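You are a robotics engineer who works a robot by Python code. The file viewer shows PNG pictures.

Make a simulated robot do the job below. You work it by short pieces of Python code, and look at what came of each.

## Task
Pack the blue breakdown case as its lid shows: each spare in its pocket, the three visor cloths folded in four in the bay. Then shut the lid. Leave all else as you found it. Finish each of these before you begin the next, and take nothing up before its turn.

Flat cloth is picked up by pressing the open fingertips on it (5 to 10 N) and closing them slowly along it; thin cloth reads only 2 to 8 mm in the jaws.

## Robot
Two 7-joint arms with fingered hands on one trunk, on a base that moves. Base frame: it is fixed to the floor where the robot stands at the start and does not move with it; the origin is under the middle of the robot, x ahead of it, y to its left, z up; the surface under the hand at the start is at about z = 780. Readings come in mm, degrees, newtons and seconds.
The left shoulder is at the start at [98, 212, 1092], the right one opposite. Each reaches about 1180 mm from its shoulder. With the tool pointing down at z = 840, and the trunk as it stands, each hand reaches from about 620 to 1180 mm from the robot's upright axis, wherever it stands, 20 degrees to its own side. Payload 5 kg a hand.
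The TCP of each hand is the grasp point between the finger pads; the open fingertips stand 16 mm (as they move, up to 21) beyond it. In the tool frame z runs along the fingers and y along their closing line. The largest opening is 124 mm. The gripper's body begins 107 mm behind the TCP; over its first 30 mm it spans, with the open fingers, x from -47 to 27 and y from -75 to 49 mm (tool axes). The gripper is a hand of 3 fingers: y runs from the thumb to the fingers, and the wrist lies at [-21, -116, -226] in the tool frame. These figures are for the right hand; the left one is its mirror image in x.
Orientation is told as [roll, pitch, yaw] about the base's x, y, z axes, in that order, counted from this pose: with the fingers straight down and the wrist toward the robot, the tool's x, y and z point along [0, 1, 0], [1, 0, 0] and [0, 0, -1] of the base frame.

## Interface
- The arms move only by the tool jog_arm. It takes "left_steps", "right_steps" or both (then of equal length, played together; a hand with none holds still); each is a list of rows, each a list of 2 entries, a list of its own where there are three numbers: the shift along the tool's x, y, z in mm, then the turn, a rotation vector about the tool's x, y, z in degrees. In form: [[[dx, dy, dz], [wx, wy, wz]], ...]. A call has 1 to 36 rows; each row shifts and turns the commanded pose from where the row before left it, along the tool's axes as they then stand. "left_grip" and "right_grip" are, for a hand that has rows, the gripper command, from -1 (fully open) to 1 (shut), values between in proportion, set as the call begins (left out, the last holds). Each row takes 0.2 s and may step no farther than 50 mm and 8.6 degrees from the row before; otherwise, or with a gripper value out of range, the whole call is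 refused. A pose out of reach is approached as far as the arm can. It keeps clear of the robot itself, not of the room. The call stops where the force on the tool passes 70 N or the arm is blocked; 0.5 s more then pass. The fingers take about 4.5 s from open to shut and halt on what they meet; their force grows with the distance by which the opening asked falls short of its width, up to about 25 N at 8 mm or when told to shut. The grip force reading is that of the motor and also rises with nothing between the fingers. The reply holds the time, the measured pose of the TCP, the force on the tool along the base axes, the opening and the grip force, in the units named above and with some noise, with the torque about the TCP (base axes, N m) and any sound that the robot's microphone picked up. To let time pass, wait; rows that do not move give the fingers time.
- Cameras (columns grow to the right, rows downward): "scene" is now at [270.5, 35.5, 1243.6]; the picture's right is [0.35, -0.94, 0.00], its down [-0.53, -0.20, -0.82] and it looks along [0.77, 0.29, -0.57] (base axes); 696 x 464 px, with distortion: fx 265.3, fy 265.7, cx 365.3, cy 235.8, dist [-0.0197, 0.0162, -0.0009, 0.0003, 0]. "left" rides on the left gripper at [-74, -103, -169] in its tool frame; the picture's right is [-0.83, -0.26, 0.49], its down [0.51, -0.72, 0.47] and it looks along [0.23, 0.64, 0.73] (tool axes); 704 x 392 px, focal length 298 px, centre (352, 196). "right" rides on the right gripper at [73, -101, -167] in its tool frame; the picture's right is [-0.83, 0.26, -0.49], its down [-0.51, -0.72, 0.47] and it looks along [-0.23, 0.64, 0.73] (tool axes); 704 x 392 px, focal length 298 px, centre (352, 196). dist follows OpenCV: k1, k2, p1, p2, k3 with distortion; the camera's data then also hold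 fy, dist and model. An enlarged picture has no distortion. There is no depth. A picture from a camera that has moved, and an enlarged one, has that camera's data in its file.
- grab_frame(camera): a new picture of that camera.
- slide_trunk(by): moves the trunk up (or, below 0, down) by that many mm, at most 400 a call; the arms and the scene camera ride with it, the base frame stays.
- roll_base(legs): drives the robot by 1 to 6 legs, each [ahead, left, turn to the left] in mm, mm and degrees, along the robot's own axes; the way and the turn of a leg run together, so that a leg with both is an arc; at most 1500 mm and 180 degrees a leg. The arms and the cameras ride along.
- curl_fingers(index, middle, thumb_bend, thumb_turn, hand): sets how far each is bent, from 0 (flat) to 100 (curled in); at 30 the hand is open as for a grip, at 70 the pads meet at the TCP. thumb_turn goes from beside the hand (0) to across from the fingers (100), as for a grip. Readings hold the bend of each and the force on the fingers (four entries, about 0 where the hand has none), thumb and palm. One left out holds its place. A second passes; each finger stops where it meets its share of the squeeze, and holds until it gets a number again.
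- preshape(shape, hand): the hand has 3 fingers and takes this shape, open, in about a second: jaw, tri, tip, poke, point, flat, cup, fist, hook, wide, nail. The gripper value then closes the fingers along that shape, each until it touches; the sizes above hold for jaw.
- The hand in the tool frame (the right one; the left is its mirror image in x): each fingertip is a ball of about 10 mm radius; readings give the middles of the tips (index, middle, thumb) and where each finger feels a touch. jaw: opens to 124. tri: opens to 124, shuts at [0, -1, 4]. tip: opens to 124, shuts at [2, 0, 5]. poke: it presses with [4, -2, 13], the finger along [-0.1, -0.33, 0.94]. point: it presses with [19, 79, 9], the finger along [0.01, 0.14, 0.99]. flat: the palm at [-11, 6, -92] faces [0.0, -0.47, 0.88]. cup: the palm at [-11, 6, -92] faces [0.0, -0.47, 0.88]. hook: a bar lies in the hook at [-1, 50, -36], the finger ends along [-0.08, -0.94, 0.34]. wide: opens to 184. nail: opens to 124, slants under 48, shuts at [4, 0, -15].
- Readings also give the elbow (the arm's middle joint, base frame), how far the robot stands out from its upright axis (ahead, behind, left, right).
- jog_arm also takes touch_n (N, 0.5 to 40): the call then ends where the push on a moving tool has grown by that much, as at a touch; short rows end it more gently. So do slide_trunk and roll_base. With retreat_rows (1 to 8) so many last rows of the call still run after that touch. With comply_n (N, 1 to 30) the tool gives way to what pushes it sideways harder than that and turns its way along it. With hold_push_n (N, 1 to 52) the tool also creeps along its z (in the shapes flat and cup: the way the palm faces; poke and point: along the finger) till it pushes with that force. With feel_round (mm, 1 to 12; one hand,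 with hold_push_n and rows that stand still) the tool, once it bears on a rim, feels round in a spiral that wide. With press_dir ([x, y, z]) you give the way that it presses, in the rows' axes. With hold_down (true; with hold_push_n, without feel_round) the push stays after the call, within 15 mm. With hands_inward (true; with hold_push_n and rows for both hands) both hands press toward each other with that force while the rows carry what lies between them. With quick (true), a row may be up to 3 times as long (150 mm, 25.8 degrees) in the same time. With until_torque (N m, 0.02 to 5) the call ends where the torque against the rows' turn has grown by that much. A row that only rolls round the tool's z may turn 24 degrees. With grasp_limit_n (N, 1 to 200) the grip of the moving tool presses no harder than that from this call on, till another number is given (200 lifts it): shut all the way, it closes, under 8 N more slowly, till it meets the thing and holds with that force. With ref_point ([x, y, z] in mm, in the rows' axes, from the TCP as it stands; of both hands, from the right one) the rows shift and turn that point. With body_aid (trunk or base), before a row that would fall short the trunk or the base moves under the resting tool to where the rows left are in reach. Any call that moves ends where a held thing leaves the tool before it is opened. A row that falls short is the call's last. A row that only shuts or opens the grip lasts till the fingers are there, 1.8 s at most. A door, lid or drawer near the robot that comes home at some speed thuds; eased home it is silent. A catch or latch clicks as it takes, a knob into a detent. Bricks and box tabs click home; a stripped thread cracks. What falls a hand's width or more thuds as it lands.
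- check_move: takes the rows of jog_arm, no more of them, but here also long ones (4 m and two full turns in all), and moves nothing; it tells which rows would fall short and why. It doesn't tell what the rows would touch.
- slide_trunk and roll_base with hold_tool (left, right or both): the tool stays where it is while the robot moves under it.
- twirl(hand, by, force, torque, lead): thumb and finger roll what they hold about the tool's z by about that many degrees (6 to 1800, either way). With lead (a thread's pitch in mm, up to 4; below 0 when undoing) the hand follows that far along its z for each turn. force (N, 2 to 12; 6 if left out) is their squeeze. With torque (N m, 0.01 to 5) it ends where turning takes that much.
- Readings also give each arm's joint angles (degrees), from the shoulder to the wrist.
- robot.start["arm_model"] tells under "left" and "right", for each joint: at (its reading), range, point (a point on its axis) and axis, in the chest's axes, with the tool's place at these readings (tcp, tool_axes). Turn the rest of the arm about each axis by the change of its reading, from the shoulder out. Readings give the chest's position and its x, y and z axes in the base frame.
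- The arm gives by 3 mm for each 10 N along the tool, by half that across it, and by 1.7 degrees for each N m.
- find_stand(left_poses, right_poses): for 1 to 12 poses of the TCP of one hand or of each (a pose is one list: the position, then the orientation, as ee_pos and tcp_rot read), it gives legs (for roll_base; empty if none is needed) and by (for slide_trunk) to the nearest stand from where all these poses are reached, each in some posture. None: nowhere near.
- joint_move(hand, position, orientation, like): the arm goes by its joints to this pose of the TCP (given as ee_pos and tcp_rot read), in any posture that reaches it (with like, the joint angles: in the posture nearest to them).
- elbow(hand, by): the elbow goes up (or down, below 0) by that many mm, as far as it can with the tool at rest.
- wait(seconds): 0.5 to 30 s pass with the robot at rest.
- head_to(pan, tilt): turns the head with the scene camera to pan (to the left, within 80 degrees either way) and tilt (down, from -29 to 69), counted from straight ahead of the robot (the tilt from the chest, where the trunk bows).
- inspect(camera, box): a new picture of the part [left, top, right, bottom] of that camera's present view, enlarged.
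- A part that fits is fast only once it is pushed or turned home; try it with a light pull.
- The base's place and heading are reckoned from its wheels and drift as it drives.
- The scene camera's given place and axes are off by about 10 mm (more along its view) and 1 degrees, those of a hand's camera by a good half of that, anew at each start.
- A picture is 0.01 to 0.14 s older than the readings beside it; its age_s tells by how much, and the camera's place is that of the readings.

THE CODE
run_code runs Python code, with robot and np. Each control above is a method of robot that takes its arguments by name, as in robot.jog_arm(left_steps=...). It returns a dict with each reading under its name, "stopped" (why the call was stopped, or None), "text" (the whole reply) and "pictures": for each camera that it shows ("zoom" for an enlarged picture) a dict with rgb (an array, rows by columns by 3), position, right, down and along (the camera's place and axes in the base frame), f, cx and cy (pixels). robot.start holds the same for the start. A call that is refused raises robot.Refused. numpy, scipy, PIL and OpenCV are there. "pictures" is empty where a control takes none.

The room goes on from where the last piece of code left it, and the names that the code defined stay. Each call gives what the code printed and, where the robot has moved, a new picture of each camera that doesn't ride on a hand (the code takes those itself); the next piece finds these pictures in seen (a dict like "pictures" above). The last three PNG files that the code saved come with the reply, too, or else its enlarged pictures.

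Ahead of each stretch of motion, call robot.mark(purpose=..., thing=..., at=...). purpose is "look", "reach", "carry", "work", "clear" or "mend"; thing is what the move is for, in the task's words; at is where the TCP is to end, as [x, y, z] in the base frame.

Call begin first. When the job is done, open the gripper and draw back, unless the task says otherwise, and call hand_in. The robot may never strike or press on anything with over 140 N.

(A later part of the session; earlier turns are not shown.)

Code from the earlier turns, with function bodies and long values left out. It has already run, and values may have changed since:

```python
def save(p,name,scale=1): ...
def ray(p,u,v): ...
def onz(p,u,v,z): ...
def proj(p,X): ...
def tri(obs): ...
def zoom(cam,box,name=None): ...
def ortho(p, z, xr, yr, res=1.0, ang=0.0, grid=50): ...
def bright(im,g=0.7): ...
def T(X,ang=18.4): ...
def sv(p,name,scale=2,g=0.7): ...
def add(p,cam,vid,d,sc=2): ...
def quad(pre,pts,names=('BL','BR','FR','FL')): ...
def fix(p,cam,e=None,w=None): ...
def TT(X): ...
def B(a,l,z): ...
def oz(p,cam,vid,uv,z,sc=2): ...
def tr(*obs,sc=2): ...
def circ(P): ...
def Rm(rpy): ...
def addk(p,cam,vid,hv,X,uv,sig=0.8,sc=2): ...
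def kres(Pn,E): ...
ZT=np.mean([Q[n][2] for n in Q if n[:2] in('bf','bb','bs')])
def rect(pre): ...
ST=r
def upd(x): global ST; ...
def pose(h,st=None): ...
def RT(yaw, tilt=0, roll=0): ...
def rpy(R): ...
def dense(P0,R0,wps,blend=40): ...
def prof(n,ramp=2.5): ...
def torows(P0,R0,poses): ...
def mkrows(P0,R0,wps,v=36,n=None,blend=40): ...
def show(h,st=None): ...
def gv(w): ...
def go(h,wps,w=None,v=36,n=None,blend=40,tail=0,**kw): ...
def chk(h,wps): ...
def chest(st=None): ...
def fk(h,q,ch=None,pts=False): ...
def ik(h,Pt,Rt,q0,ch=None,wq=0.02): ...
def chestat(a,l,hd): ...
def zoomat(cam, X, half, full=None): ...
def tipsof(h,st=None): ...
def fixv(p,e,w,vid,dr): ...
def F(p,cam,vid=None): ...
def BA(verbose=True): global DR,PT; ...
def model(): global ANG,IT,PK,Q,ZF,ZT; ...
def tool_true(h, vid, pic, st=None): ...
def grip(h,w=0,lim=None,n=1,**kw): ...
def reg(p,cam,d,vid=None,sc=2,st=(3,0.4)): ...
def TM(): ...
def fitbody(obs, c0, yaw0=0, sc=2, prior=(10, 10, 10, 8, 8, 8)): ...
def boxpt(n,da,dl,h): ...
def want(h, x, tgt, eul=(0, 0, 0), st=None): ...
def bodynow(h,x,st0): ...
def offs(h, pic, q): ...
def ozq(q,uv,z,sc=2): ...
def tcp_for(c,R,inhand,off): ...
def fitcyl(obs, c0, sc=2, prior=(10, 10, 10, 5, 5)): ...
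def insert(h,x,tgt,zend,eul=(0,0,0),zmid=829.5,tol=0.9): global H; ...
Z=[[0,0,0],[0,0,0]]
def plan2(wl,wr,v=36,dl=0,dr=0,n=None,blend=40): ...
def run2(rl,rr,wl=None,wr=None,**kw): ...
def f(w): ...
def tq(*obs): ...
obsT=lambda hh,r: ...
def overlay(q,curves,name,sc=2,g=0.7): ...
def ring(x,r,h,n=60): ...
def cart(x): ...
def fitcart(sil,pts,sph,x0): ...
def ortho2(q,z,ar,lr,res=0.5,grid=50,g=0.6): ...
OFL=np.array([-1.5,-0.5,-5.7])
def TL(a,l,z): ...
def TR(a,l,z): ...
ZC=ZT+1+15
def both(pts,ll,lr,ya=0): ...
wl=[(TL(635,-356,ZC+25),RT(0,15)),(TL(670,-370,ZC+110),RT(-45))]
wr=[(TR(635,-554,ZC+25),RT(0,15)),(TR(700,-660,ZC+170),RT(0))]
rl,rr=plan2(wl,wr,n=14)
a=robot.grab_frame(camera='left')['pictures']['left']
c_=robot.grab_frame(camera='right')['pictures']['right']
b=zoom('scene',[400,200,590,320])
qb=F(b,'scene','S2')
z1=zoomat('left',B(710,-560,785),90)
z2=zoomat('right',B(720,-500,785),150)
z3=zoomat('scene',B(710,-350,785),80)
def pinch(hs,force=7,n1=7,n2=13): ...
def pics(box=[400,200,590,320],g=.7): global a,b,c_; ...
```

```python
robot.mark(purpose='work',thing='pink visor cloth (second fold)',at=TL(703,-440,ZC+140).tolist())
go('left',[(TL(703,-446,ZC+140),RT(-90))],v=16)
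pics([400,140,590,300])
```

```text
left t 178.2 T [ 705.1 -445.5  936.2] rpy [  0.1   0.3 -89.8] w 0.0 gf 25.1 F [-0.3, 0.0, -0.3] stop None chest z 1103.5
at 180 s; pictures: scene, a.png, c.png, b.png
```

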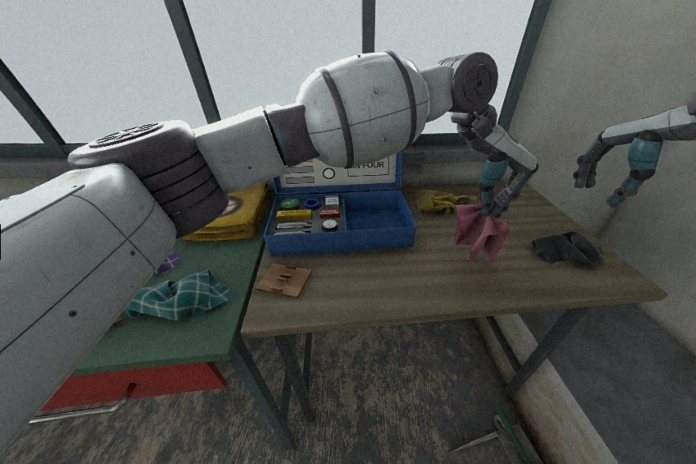

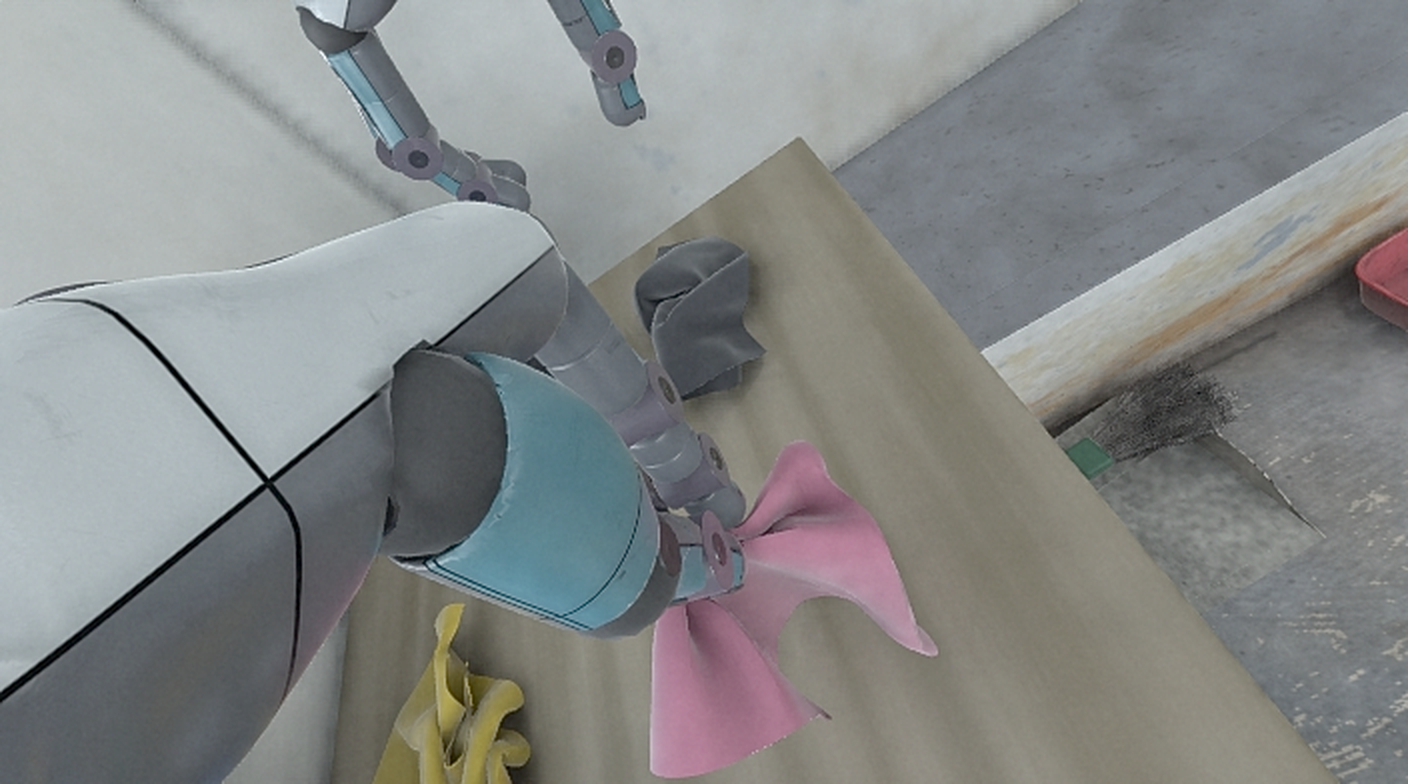

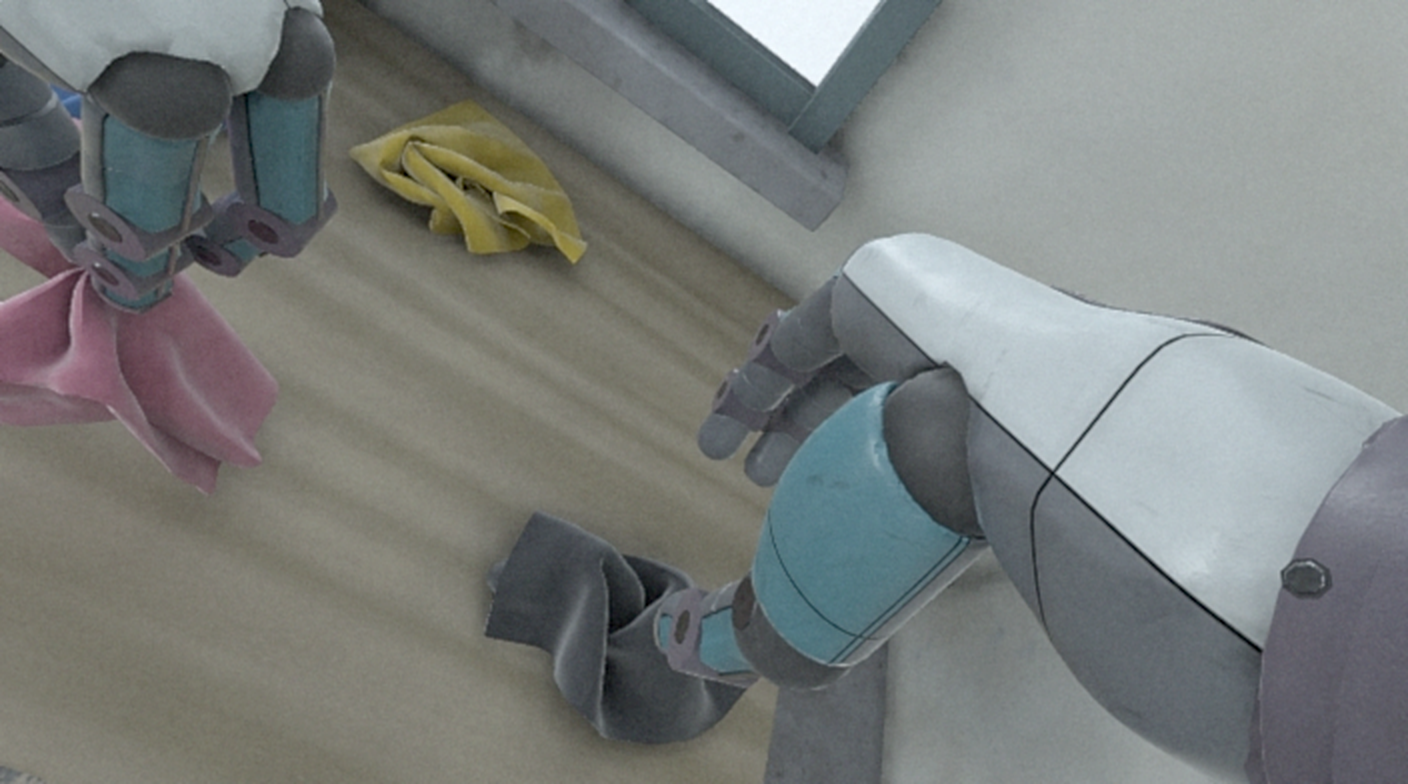

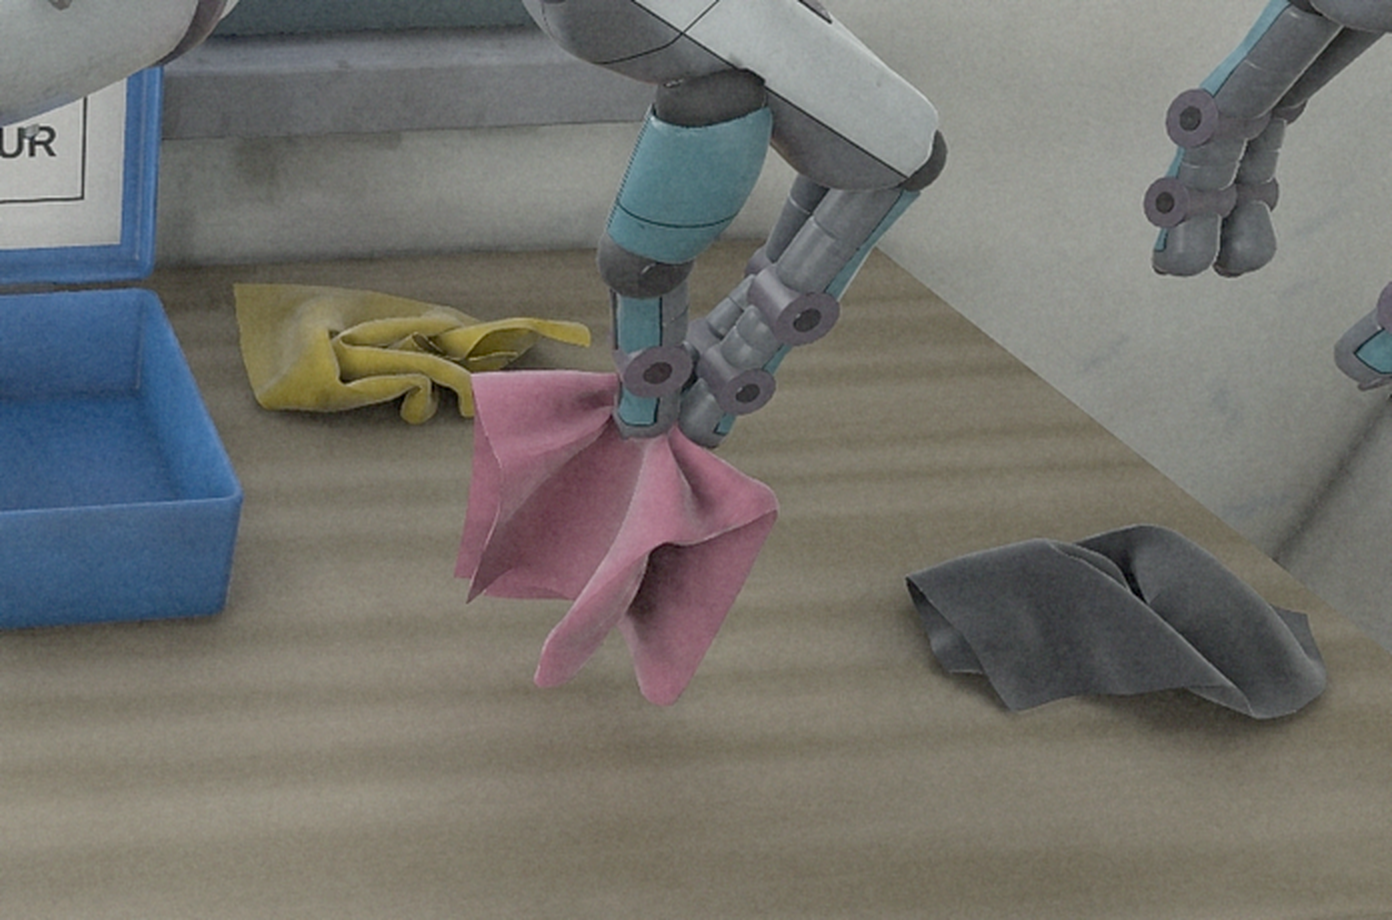

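```python
robot.mark(purpose='carry',thing='pink visor cloth',at=TL(900,-222,806).tolist())
go('left',[(TL(695,-330,935),RT(-45)),(TL(705,-222,925),RT(0)),(TL(790,-222,888),RT(0)),(TL(825,-222,872),RT(0))],v=18,blend=30)
pics([290,150,460,290])
```

```text
left t 187.5 T [ 827.1 -221.2  876.6] rpy [-0.1  0.2 -0.1] w 0.0 gf 25.6 F [-0.1, -0.1, -0.1] stop None chest z 1104.1
at 188 s; pictures: scene, a.png, c.png, b.png
```

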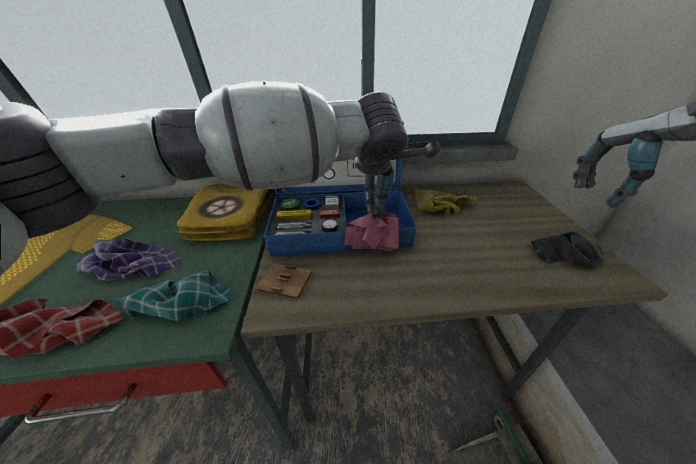

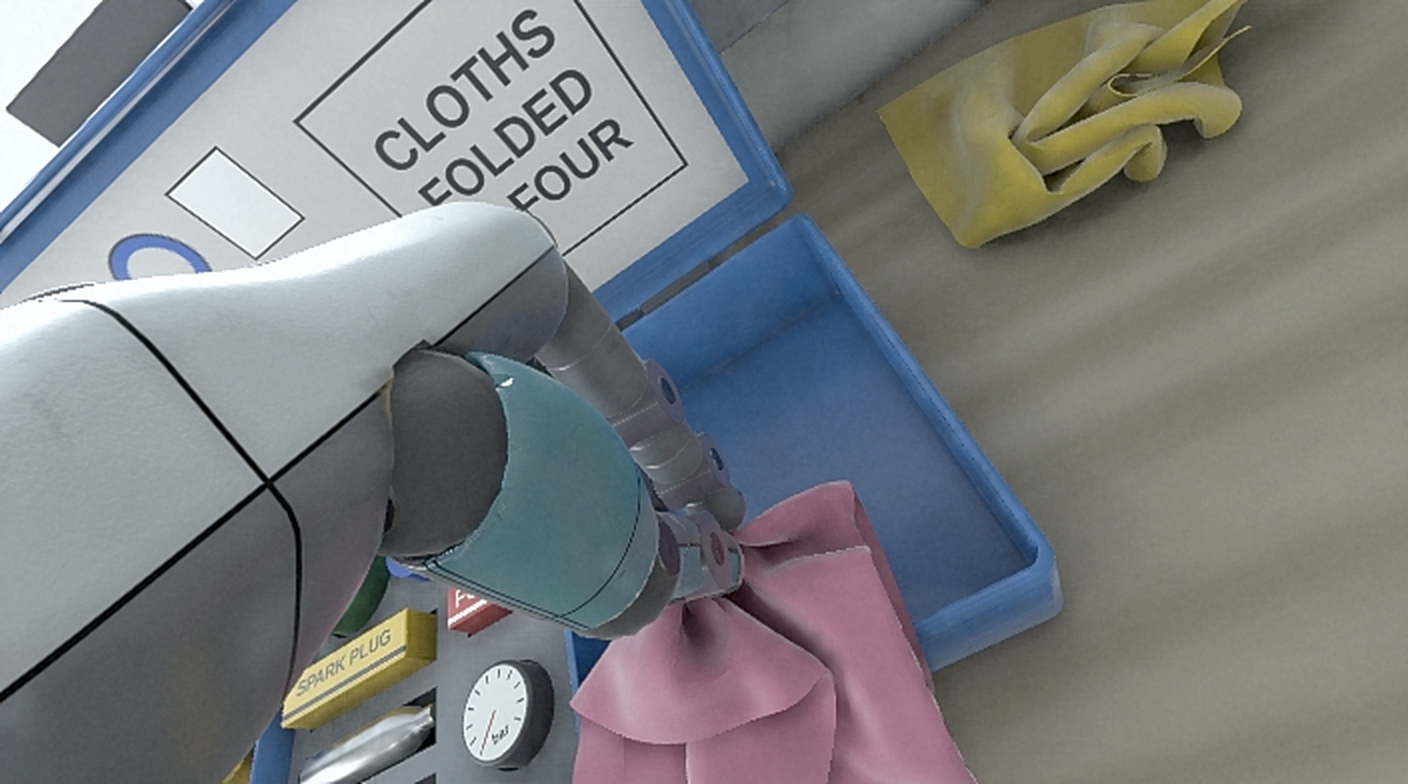

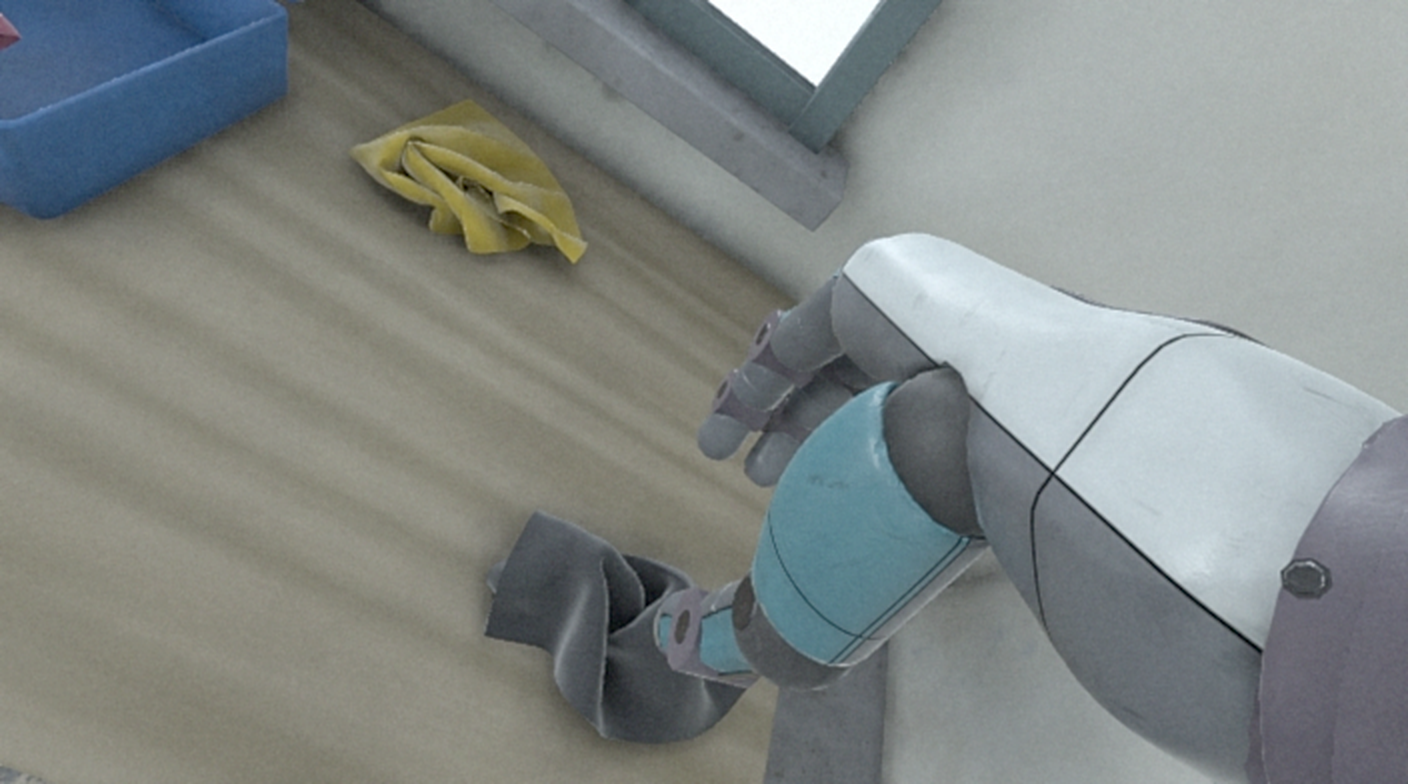

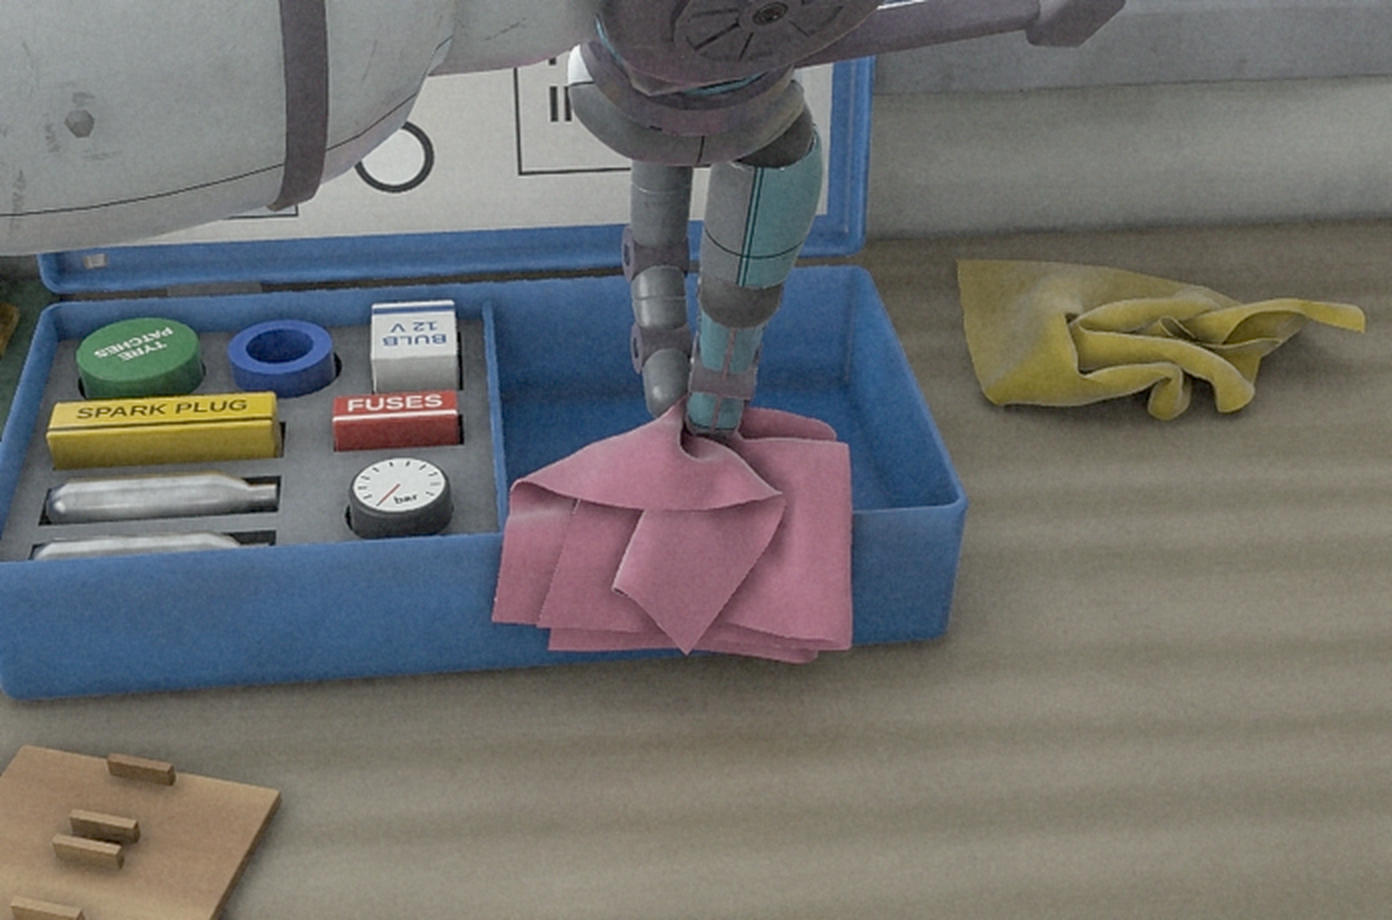

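```python
qb=F(b,'scene','S2');qa=F(a,'left');qa['position']=qa['position']+B(*OFL)
print(tq((qa,(834,673)),(qb,(780,493))),tq((qa,(571,705)),(qb,(512,485))),tq((qa,(868,547)),(qb,(849,444))))
go('left',[(TL(860,-228,852),RT(-5)),(TL(897,-233,815),RT(-8)),(TL(901,-233,808),RT(-8))],v=10,blend=20)
pics([290,150,460,290])
```

```text
(array([ 770.3, -240.4,  855.2]), [3.1, 3.1]) (array([ 799. , -141.4,  846.4]), [0.8, 0.8]) (array([ 796. , -268.7,  858.8]), [0.7, 0.7])
left t 190.9 T [ 902.  -233.2  812.8] rpy [ 0.   0.2 -7.9] w 0.0 gf 24.5 F [-0.1, 0.1, 0.2] stop None chest z 1103.4
at 191 s; pictures: scene, a.png, c.png, b.png
```

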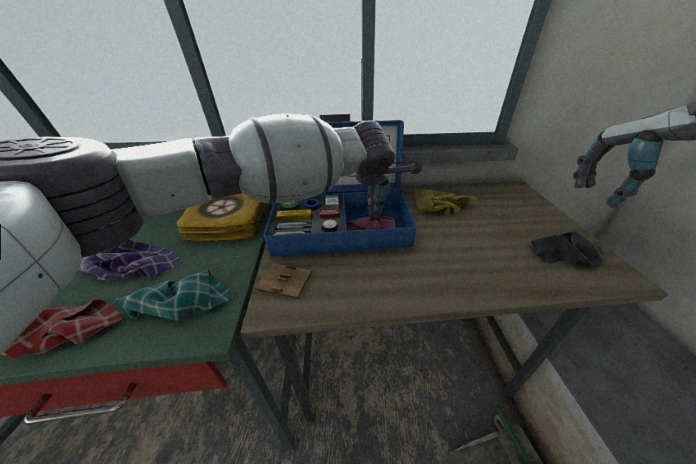

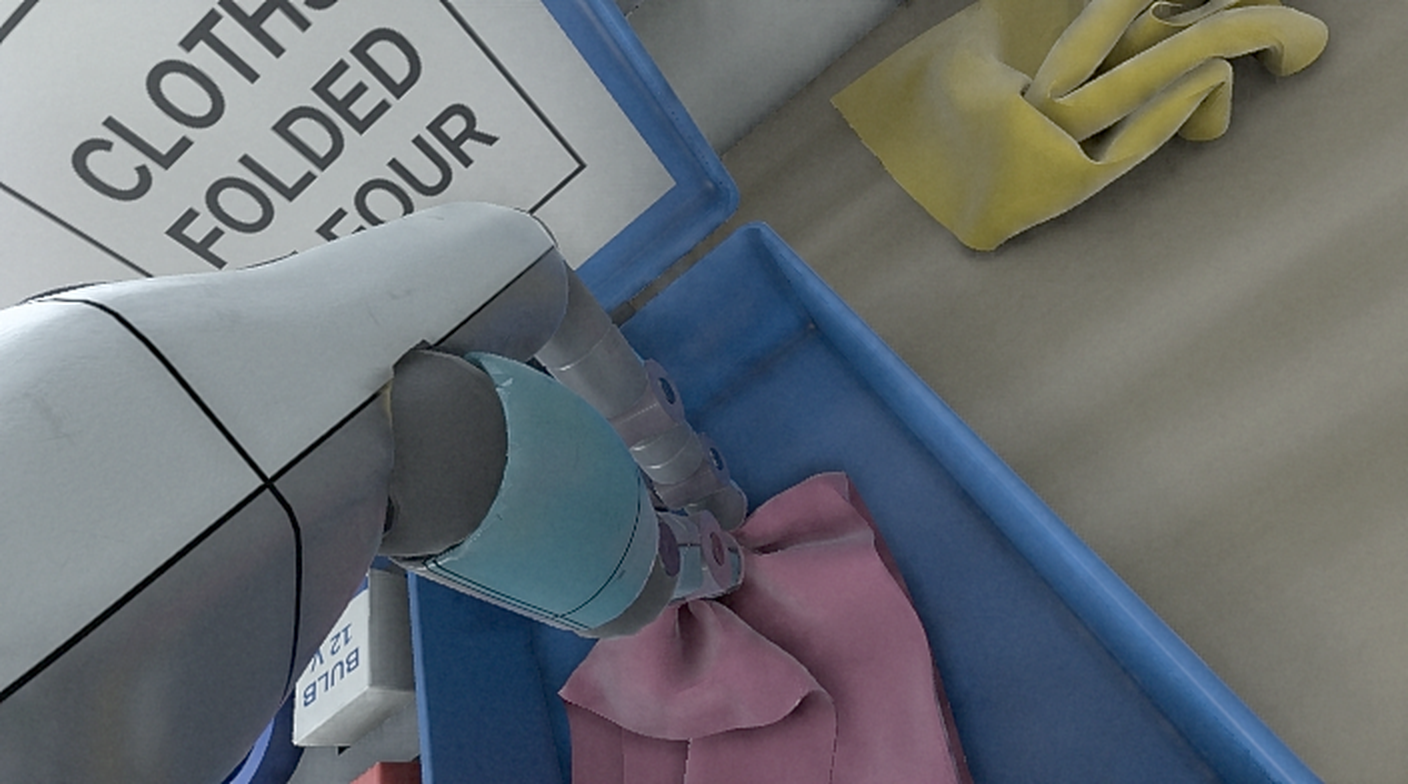

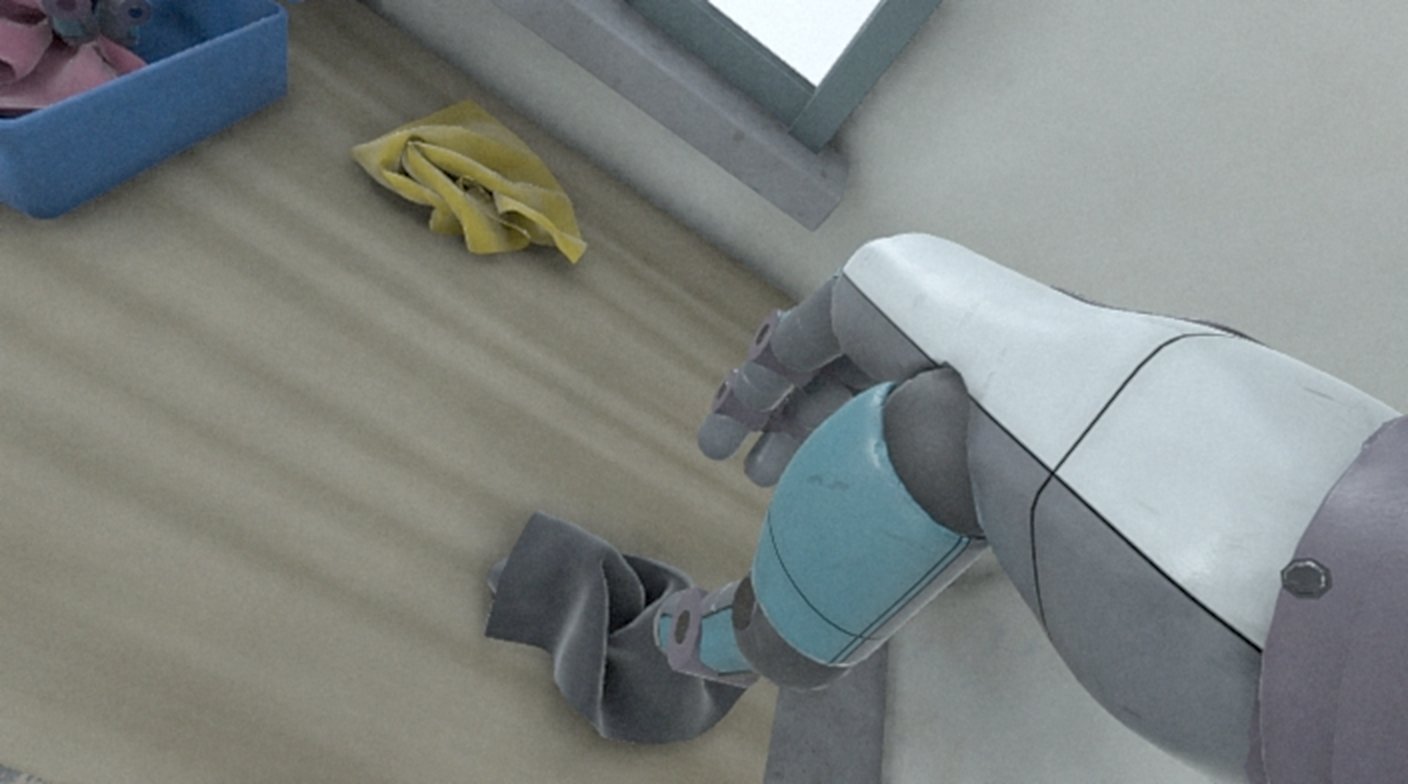

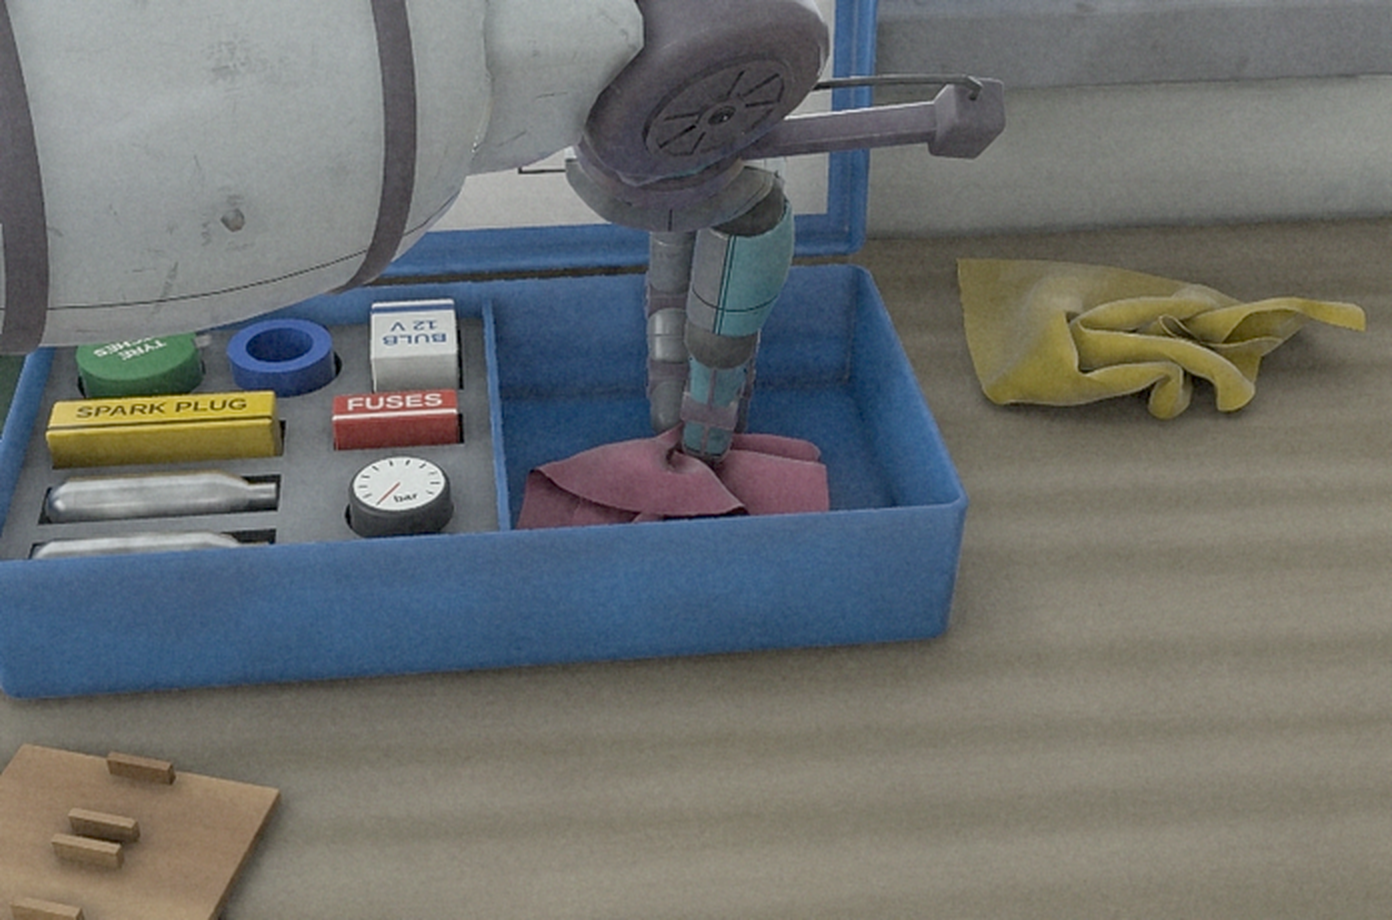

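```python
import inspect as _ins
show('left'); show('right')
pics([290,150,460,290],1.0)
```

```text
left t 190.9 T [ 902.  -233.2  812.8] rpy [ 0.   0.2 -7.9] w 0.0 gf 24.5 F [-0.1, 0.1, 0.2] stop None chest z 1103.4
right t 190.9 T [ 699.8 -661.4  964.2] rpy [ 0.  -0.4  0.3] w 54.0 gf 0.1 F [0.0, -0.3, -0.6] stop None chest z 1103.4
at 191 s; pictures: a.png, c.png, b.png
```

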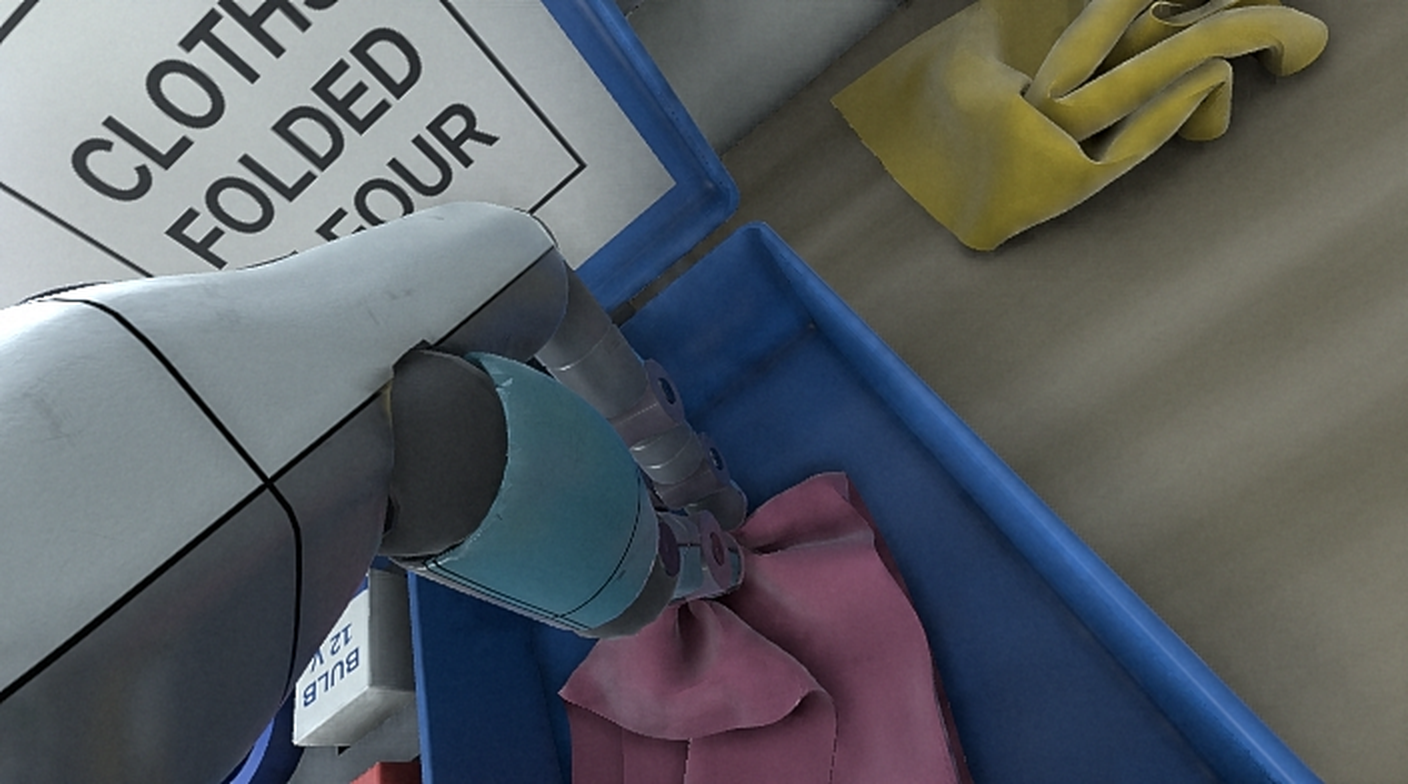

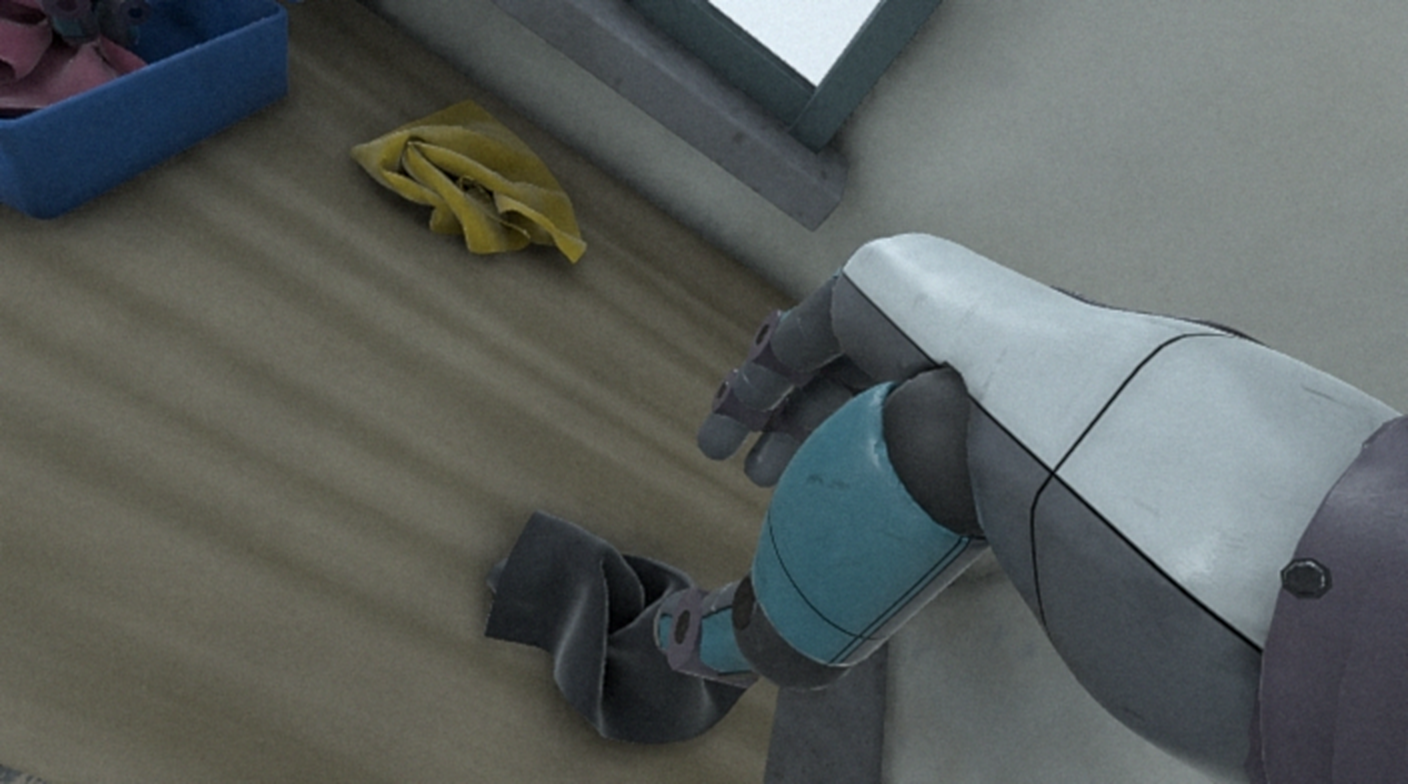

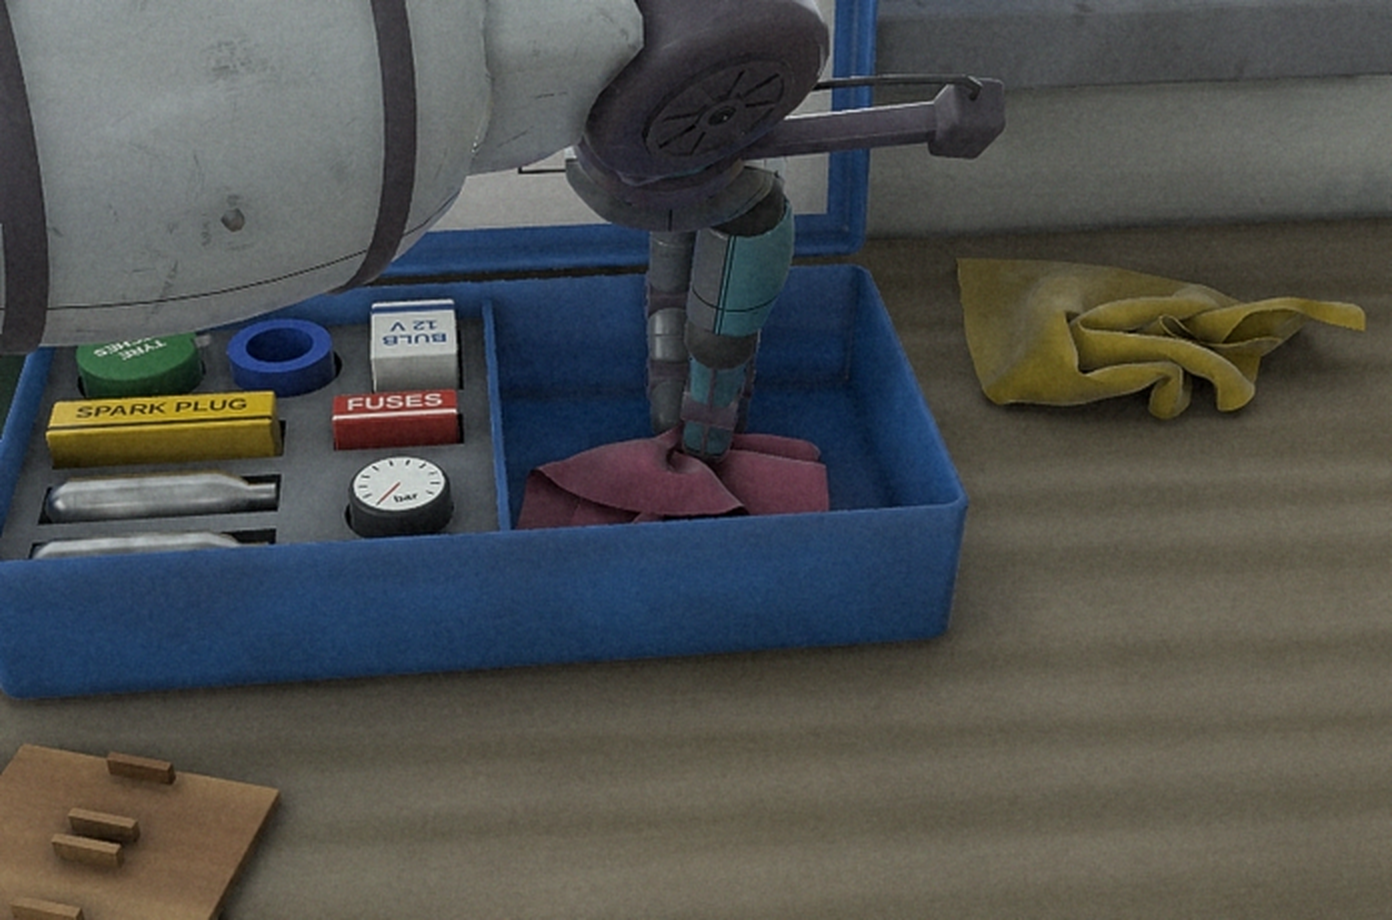

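```python
robot.mark(purpose='clear', thing='pink visor cloth', at=list(map(float,B(815,-175,900))))
R=RT(-8)
go('left',[(B(906,-233,813),R)],w=26,n=5)
show('left')
go('left',[(B(903,-233,850),R),(B(815,-175,905),RT(0))],v=25)
show('left')
pics([290,150,460,290],0.8)
```

```text
left t 193.0 T [ 906.5 -232.3  812.9] rpy [ 0.1 -0.3 -7.9] w 24.6 gf 0.2 F [0.3, 0.0, 0.1] stop None chest z 1103.4
left t 193.0 T [ 906.5 -232.3  812.9] rpy [ 0.1 -0.3 -7.9] w 24.6 gf 0.2 F [0.3, 0.0, 0.1] stop None chest z 1103.4
left t 195.3 T [ 814.  -173.8  904.8] rpy [-0.1  0.2 -0.3] w 25.3 gf 0.1 F [0.0, 0.1, 0.3] stop None chest z 1103.8
left t 195.3 T [ 814.  -173.8  904.8] rpy [-0.1  0.2 -0.3] w 25.3 gf 0.1 F [0.0, 0.1, 0.3] stop None chest z 1103.8
at 195 s; pictures: scene, a.png, c.png, b.png
```

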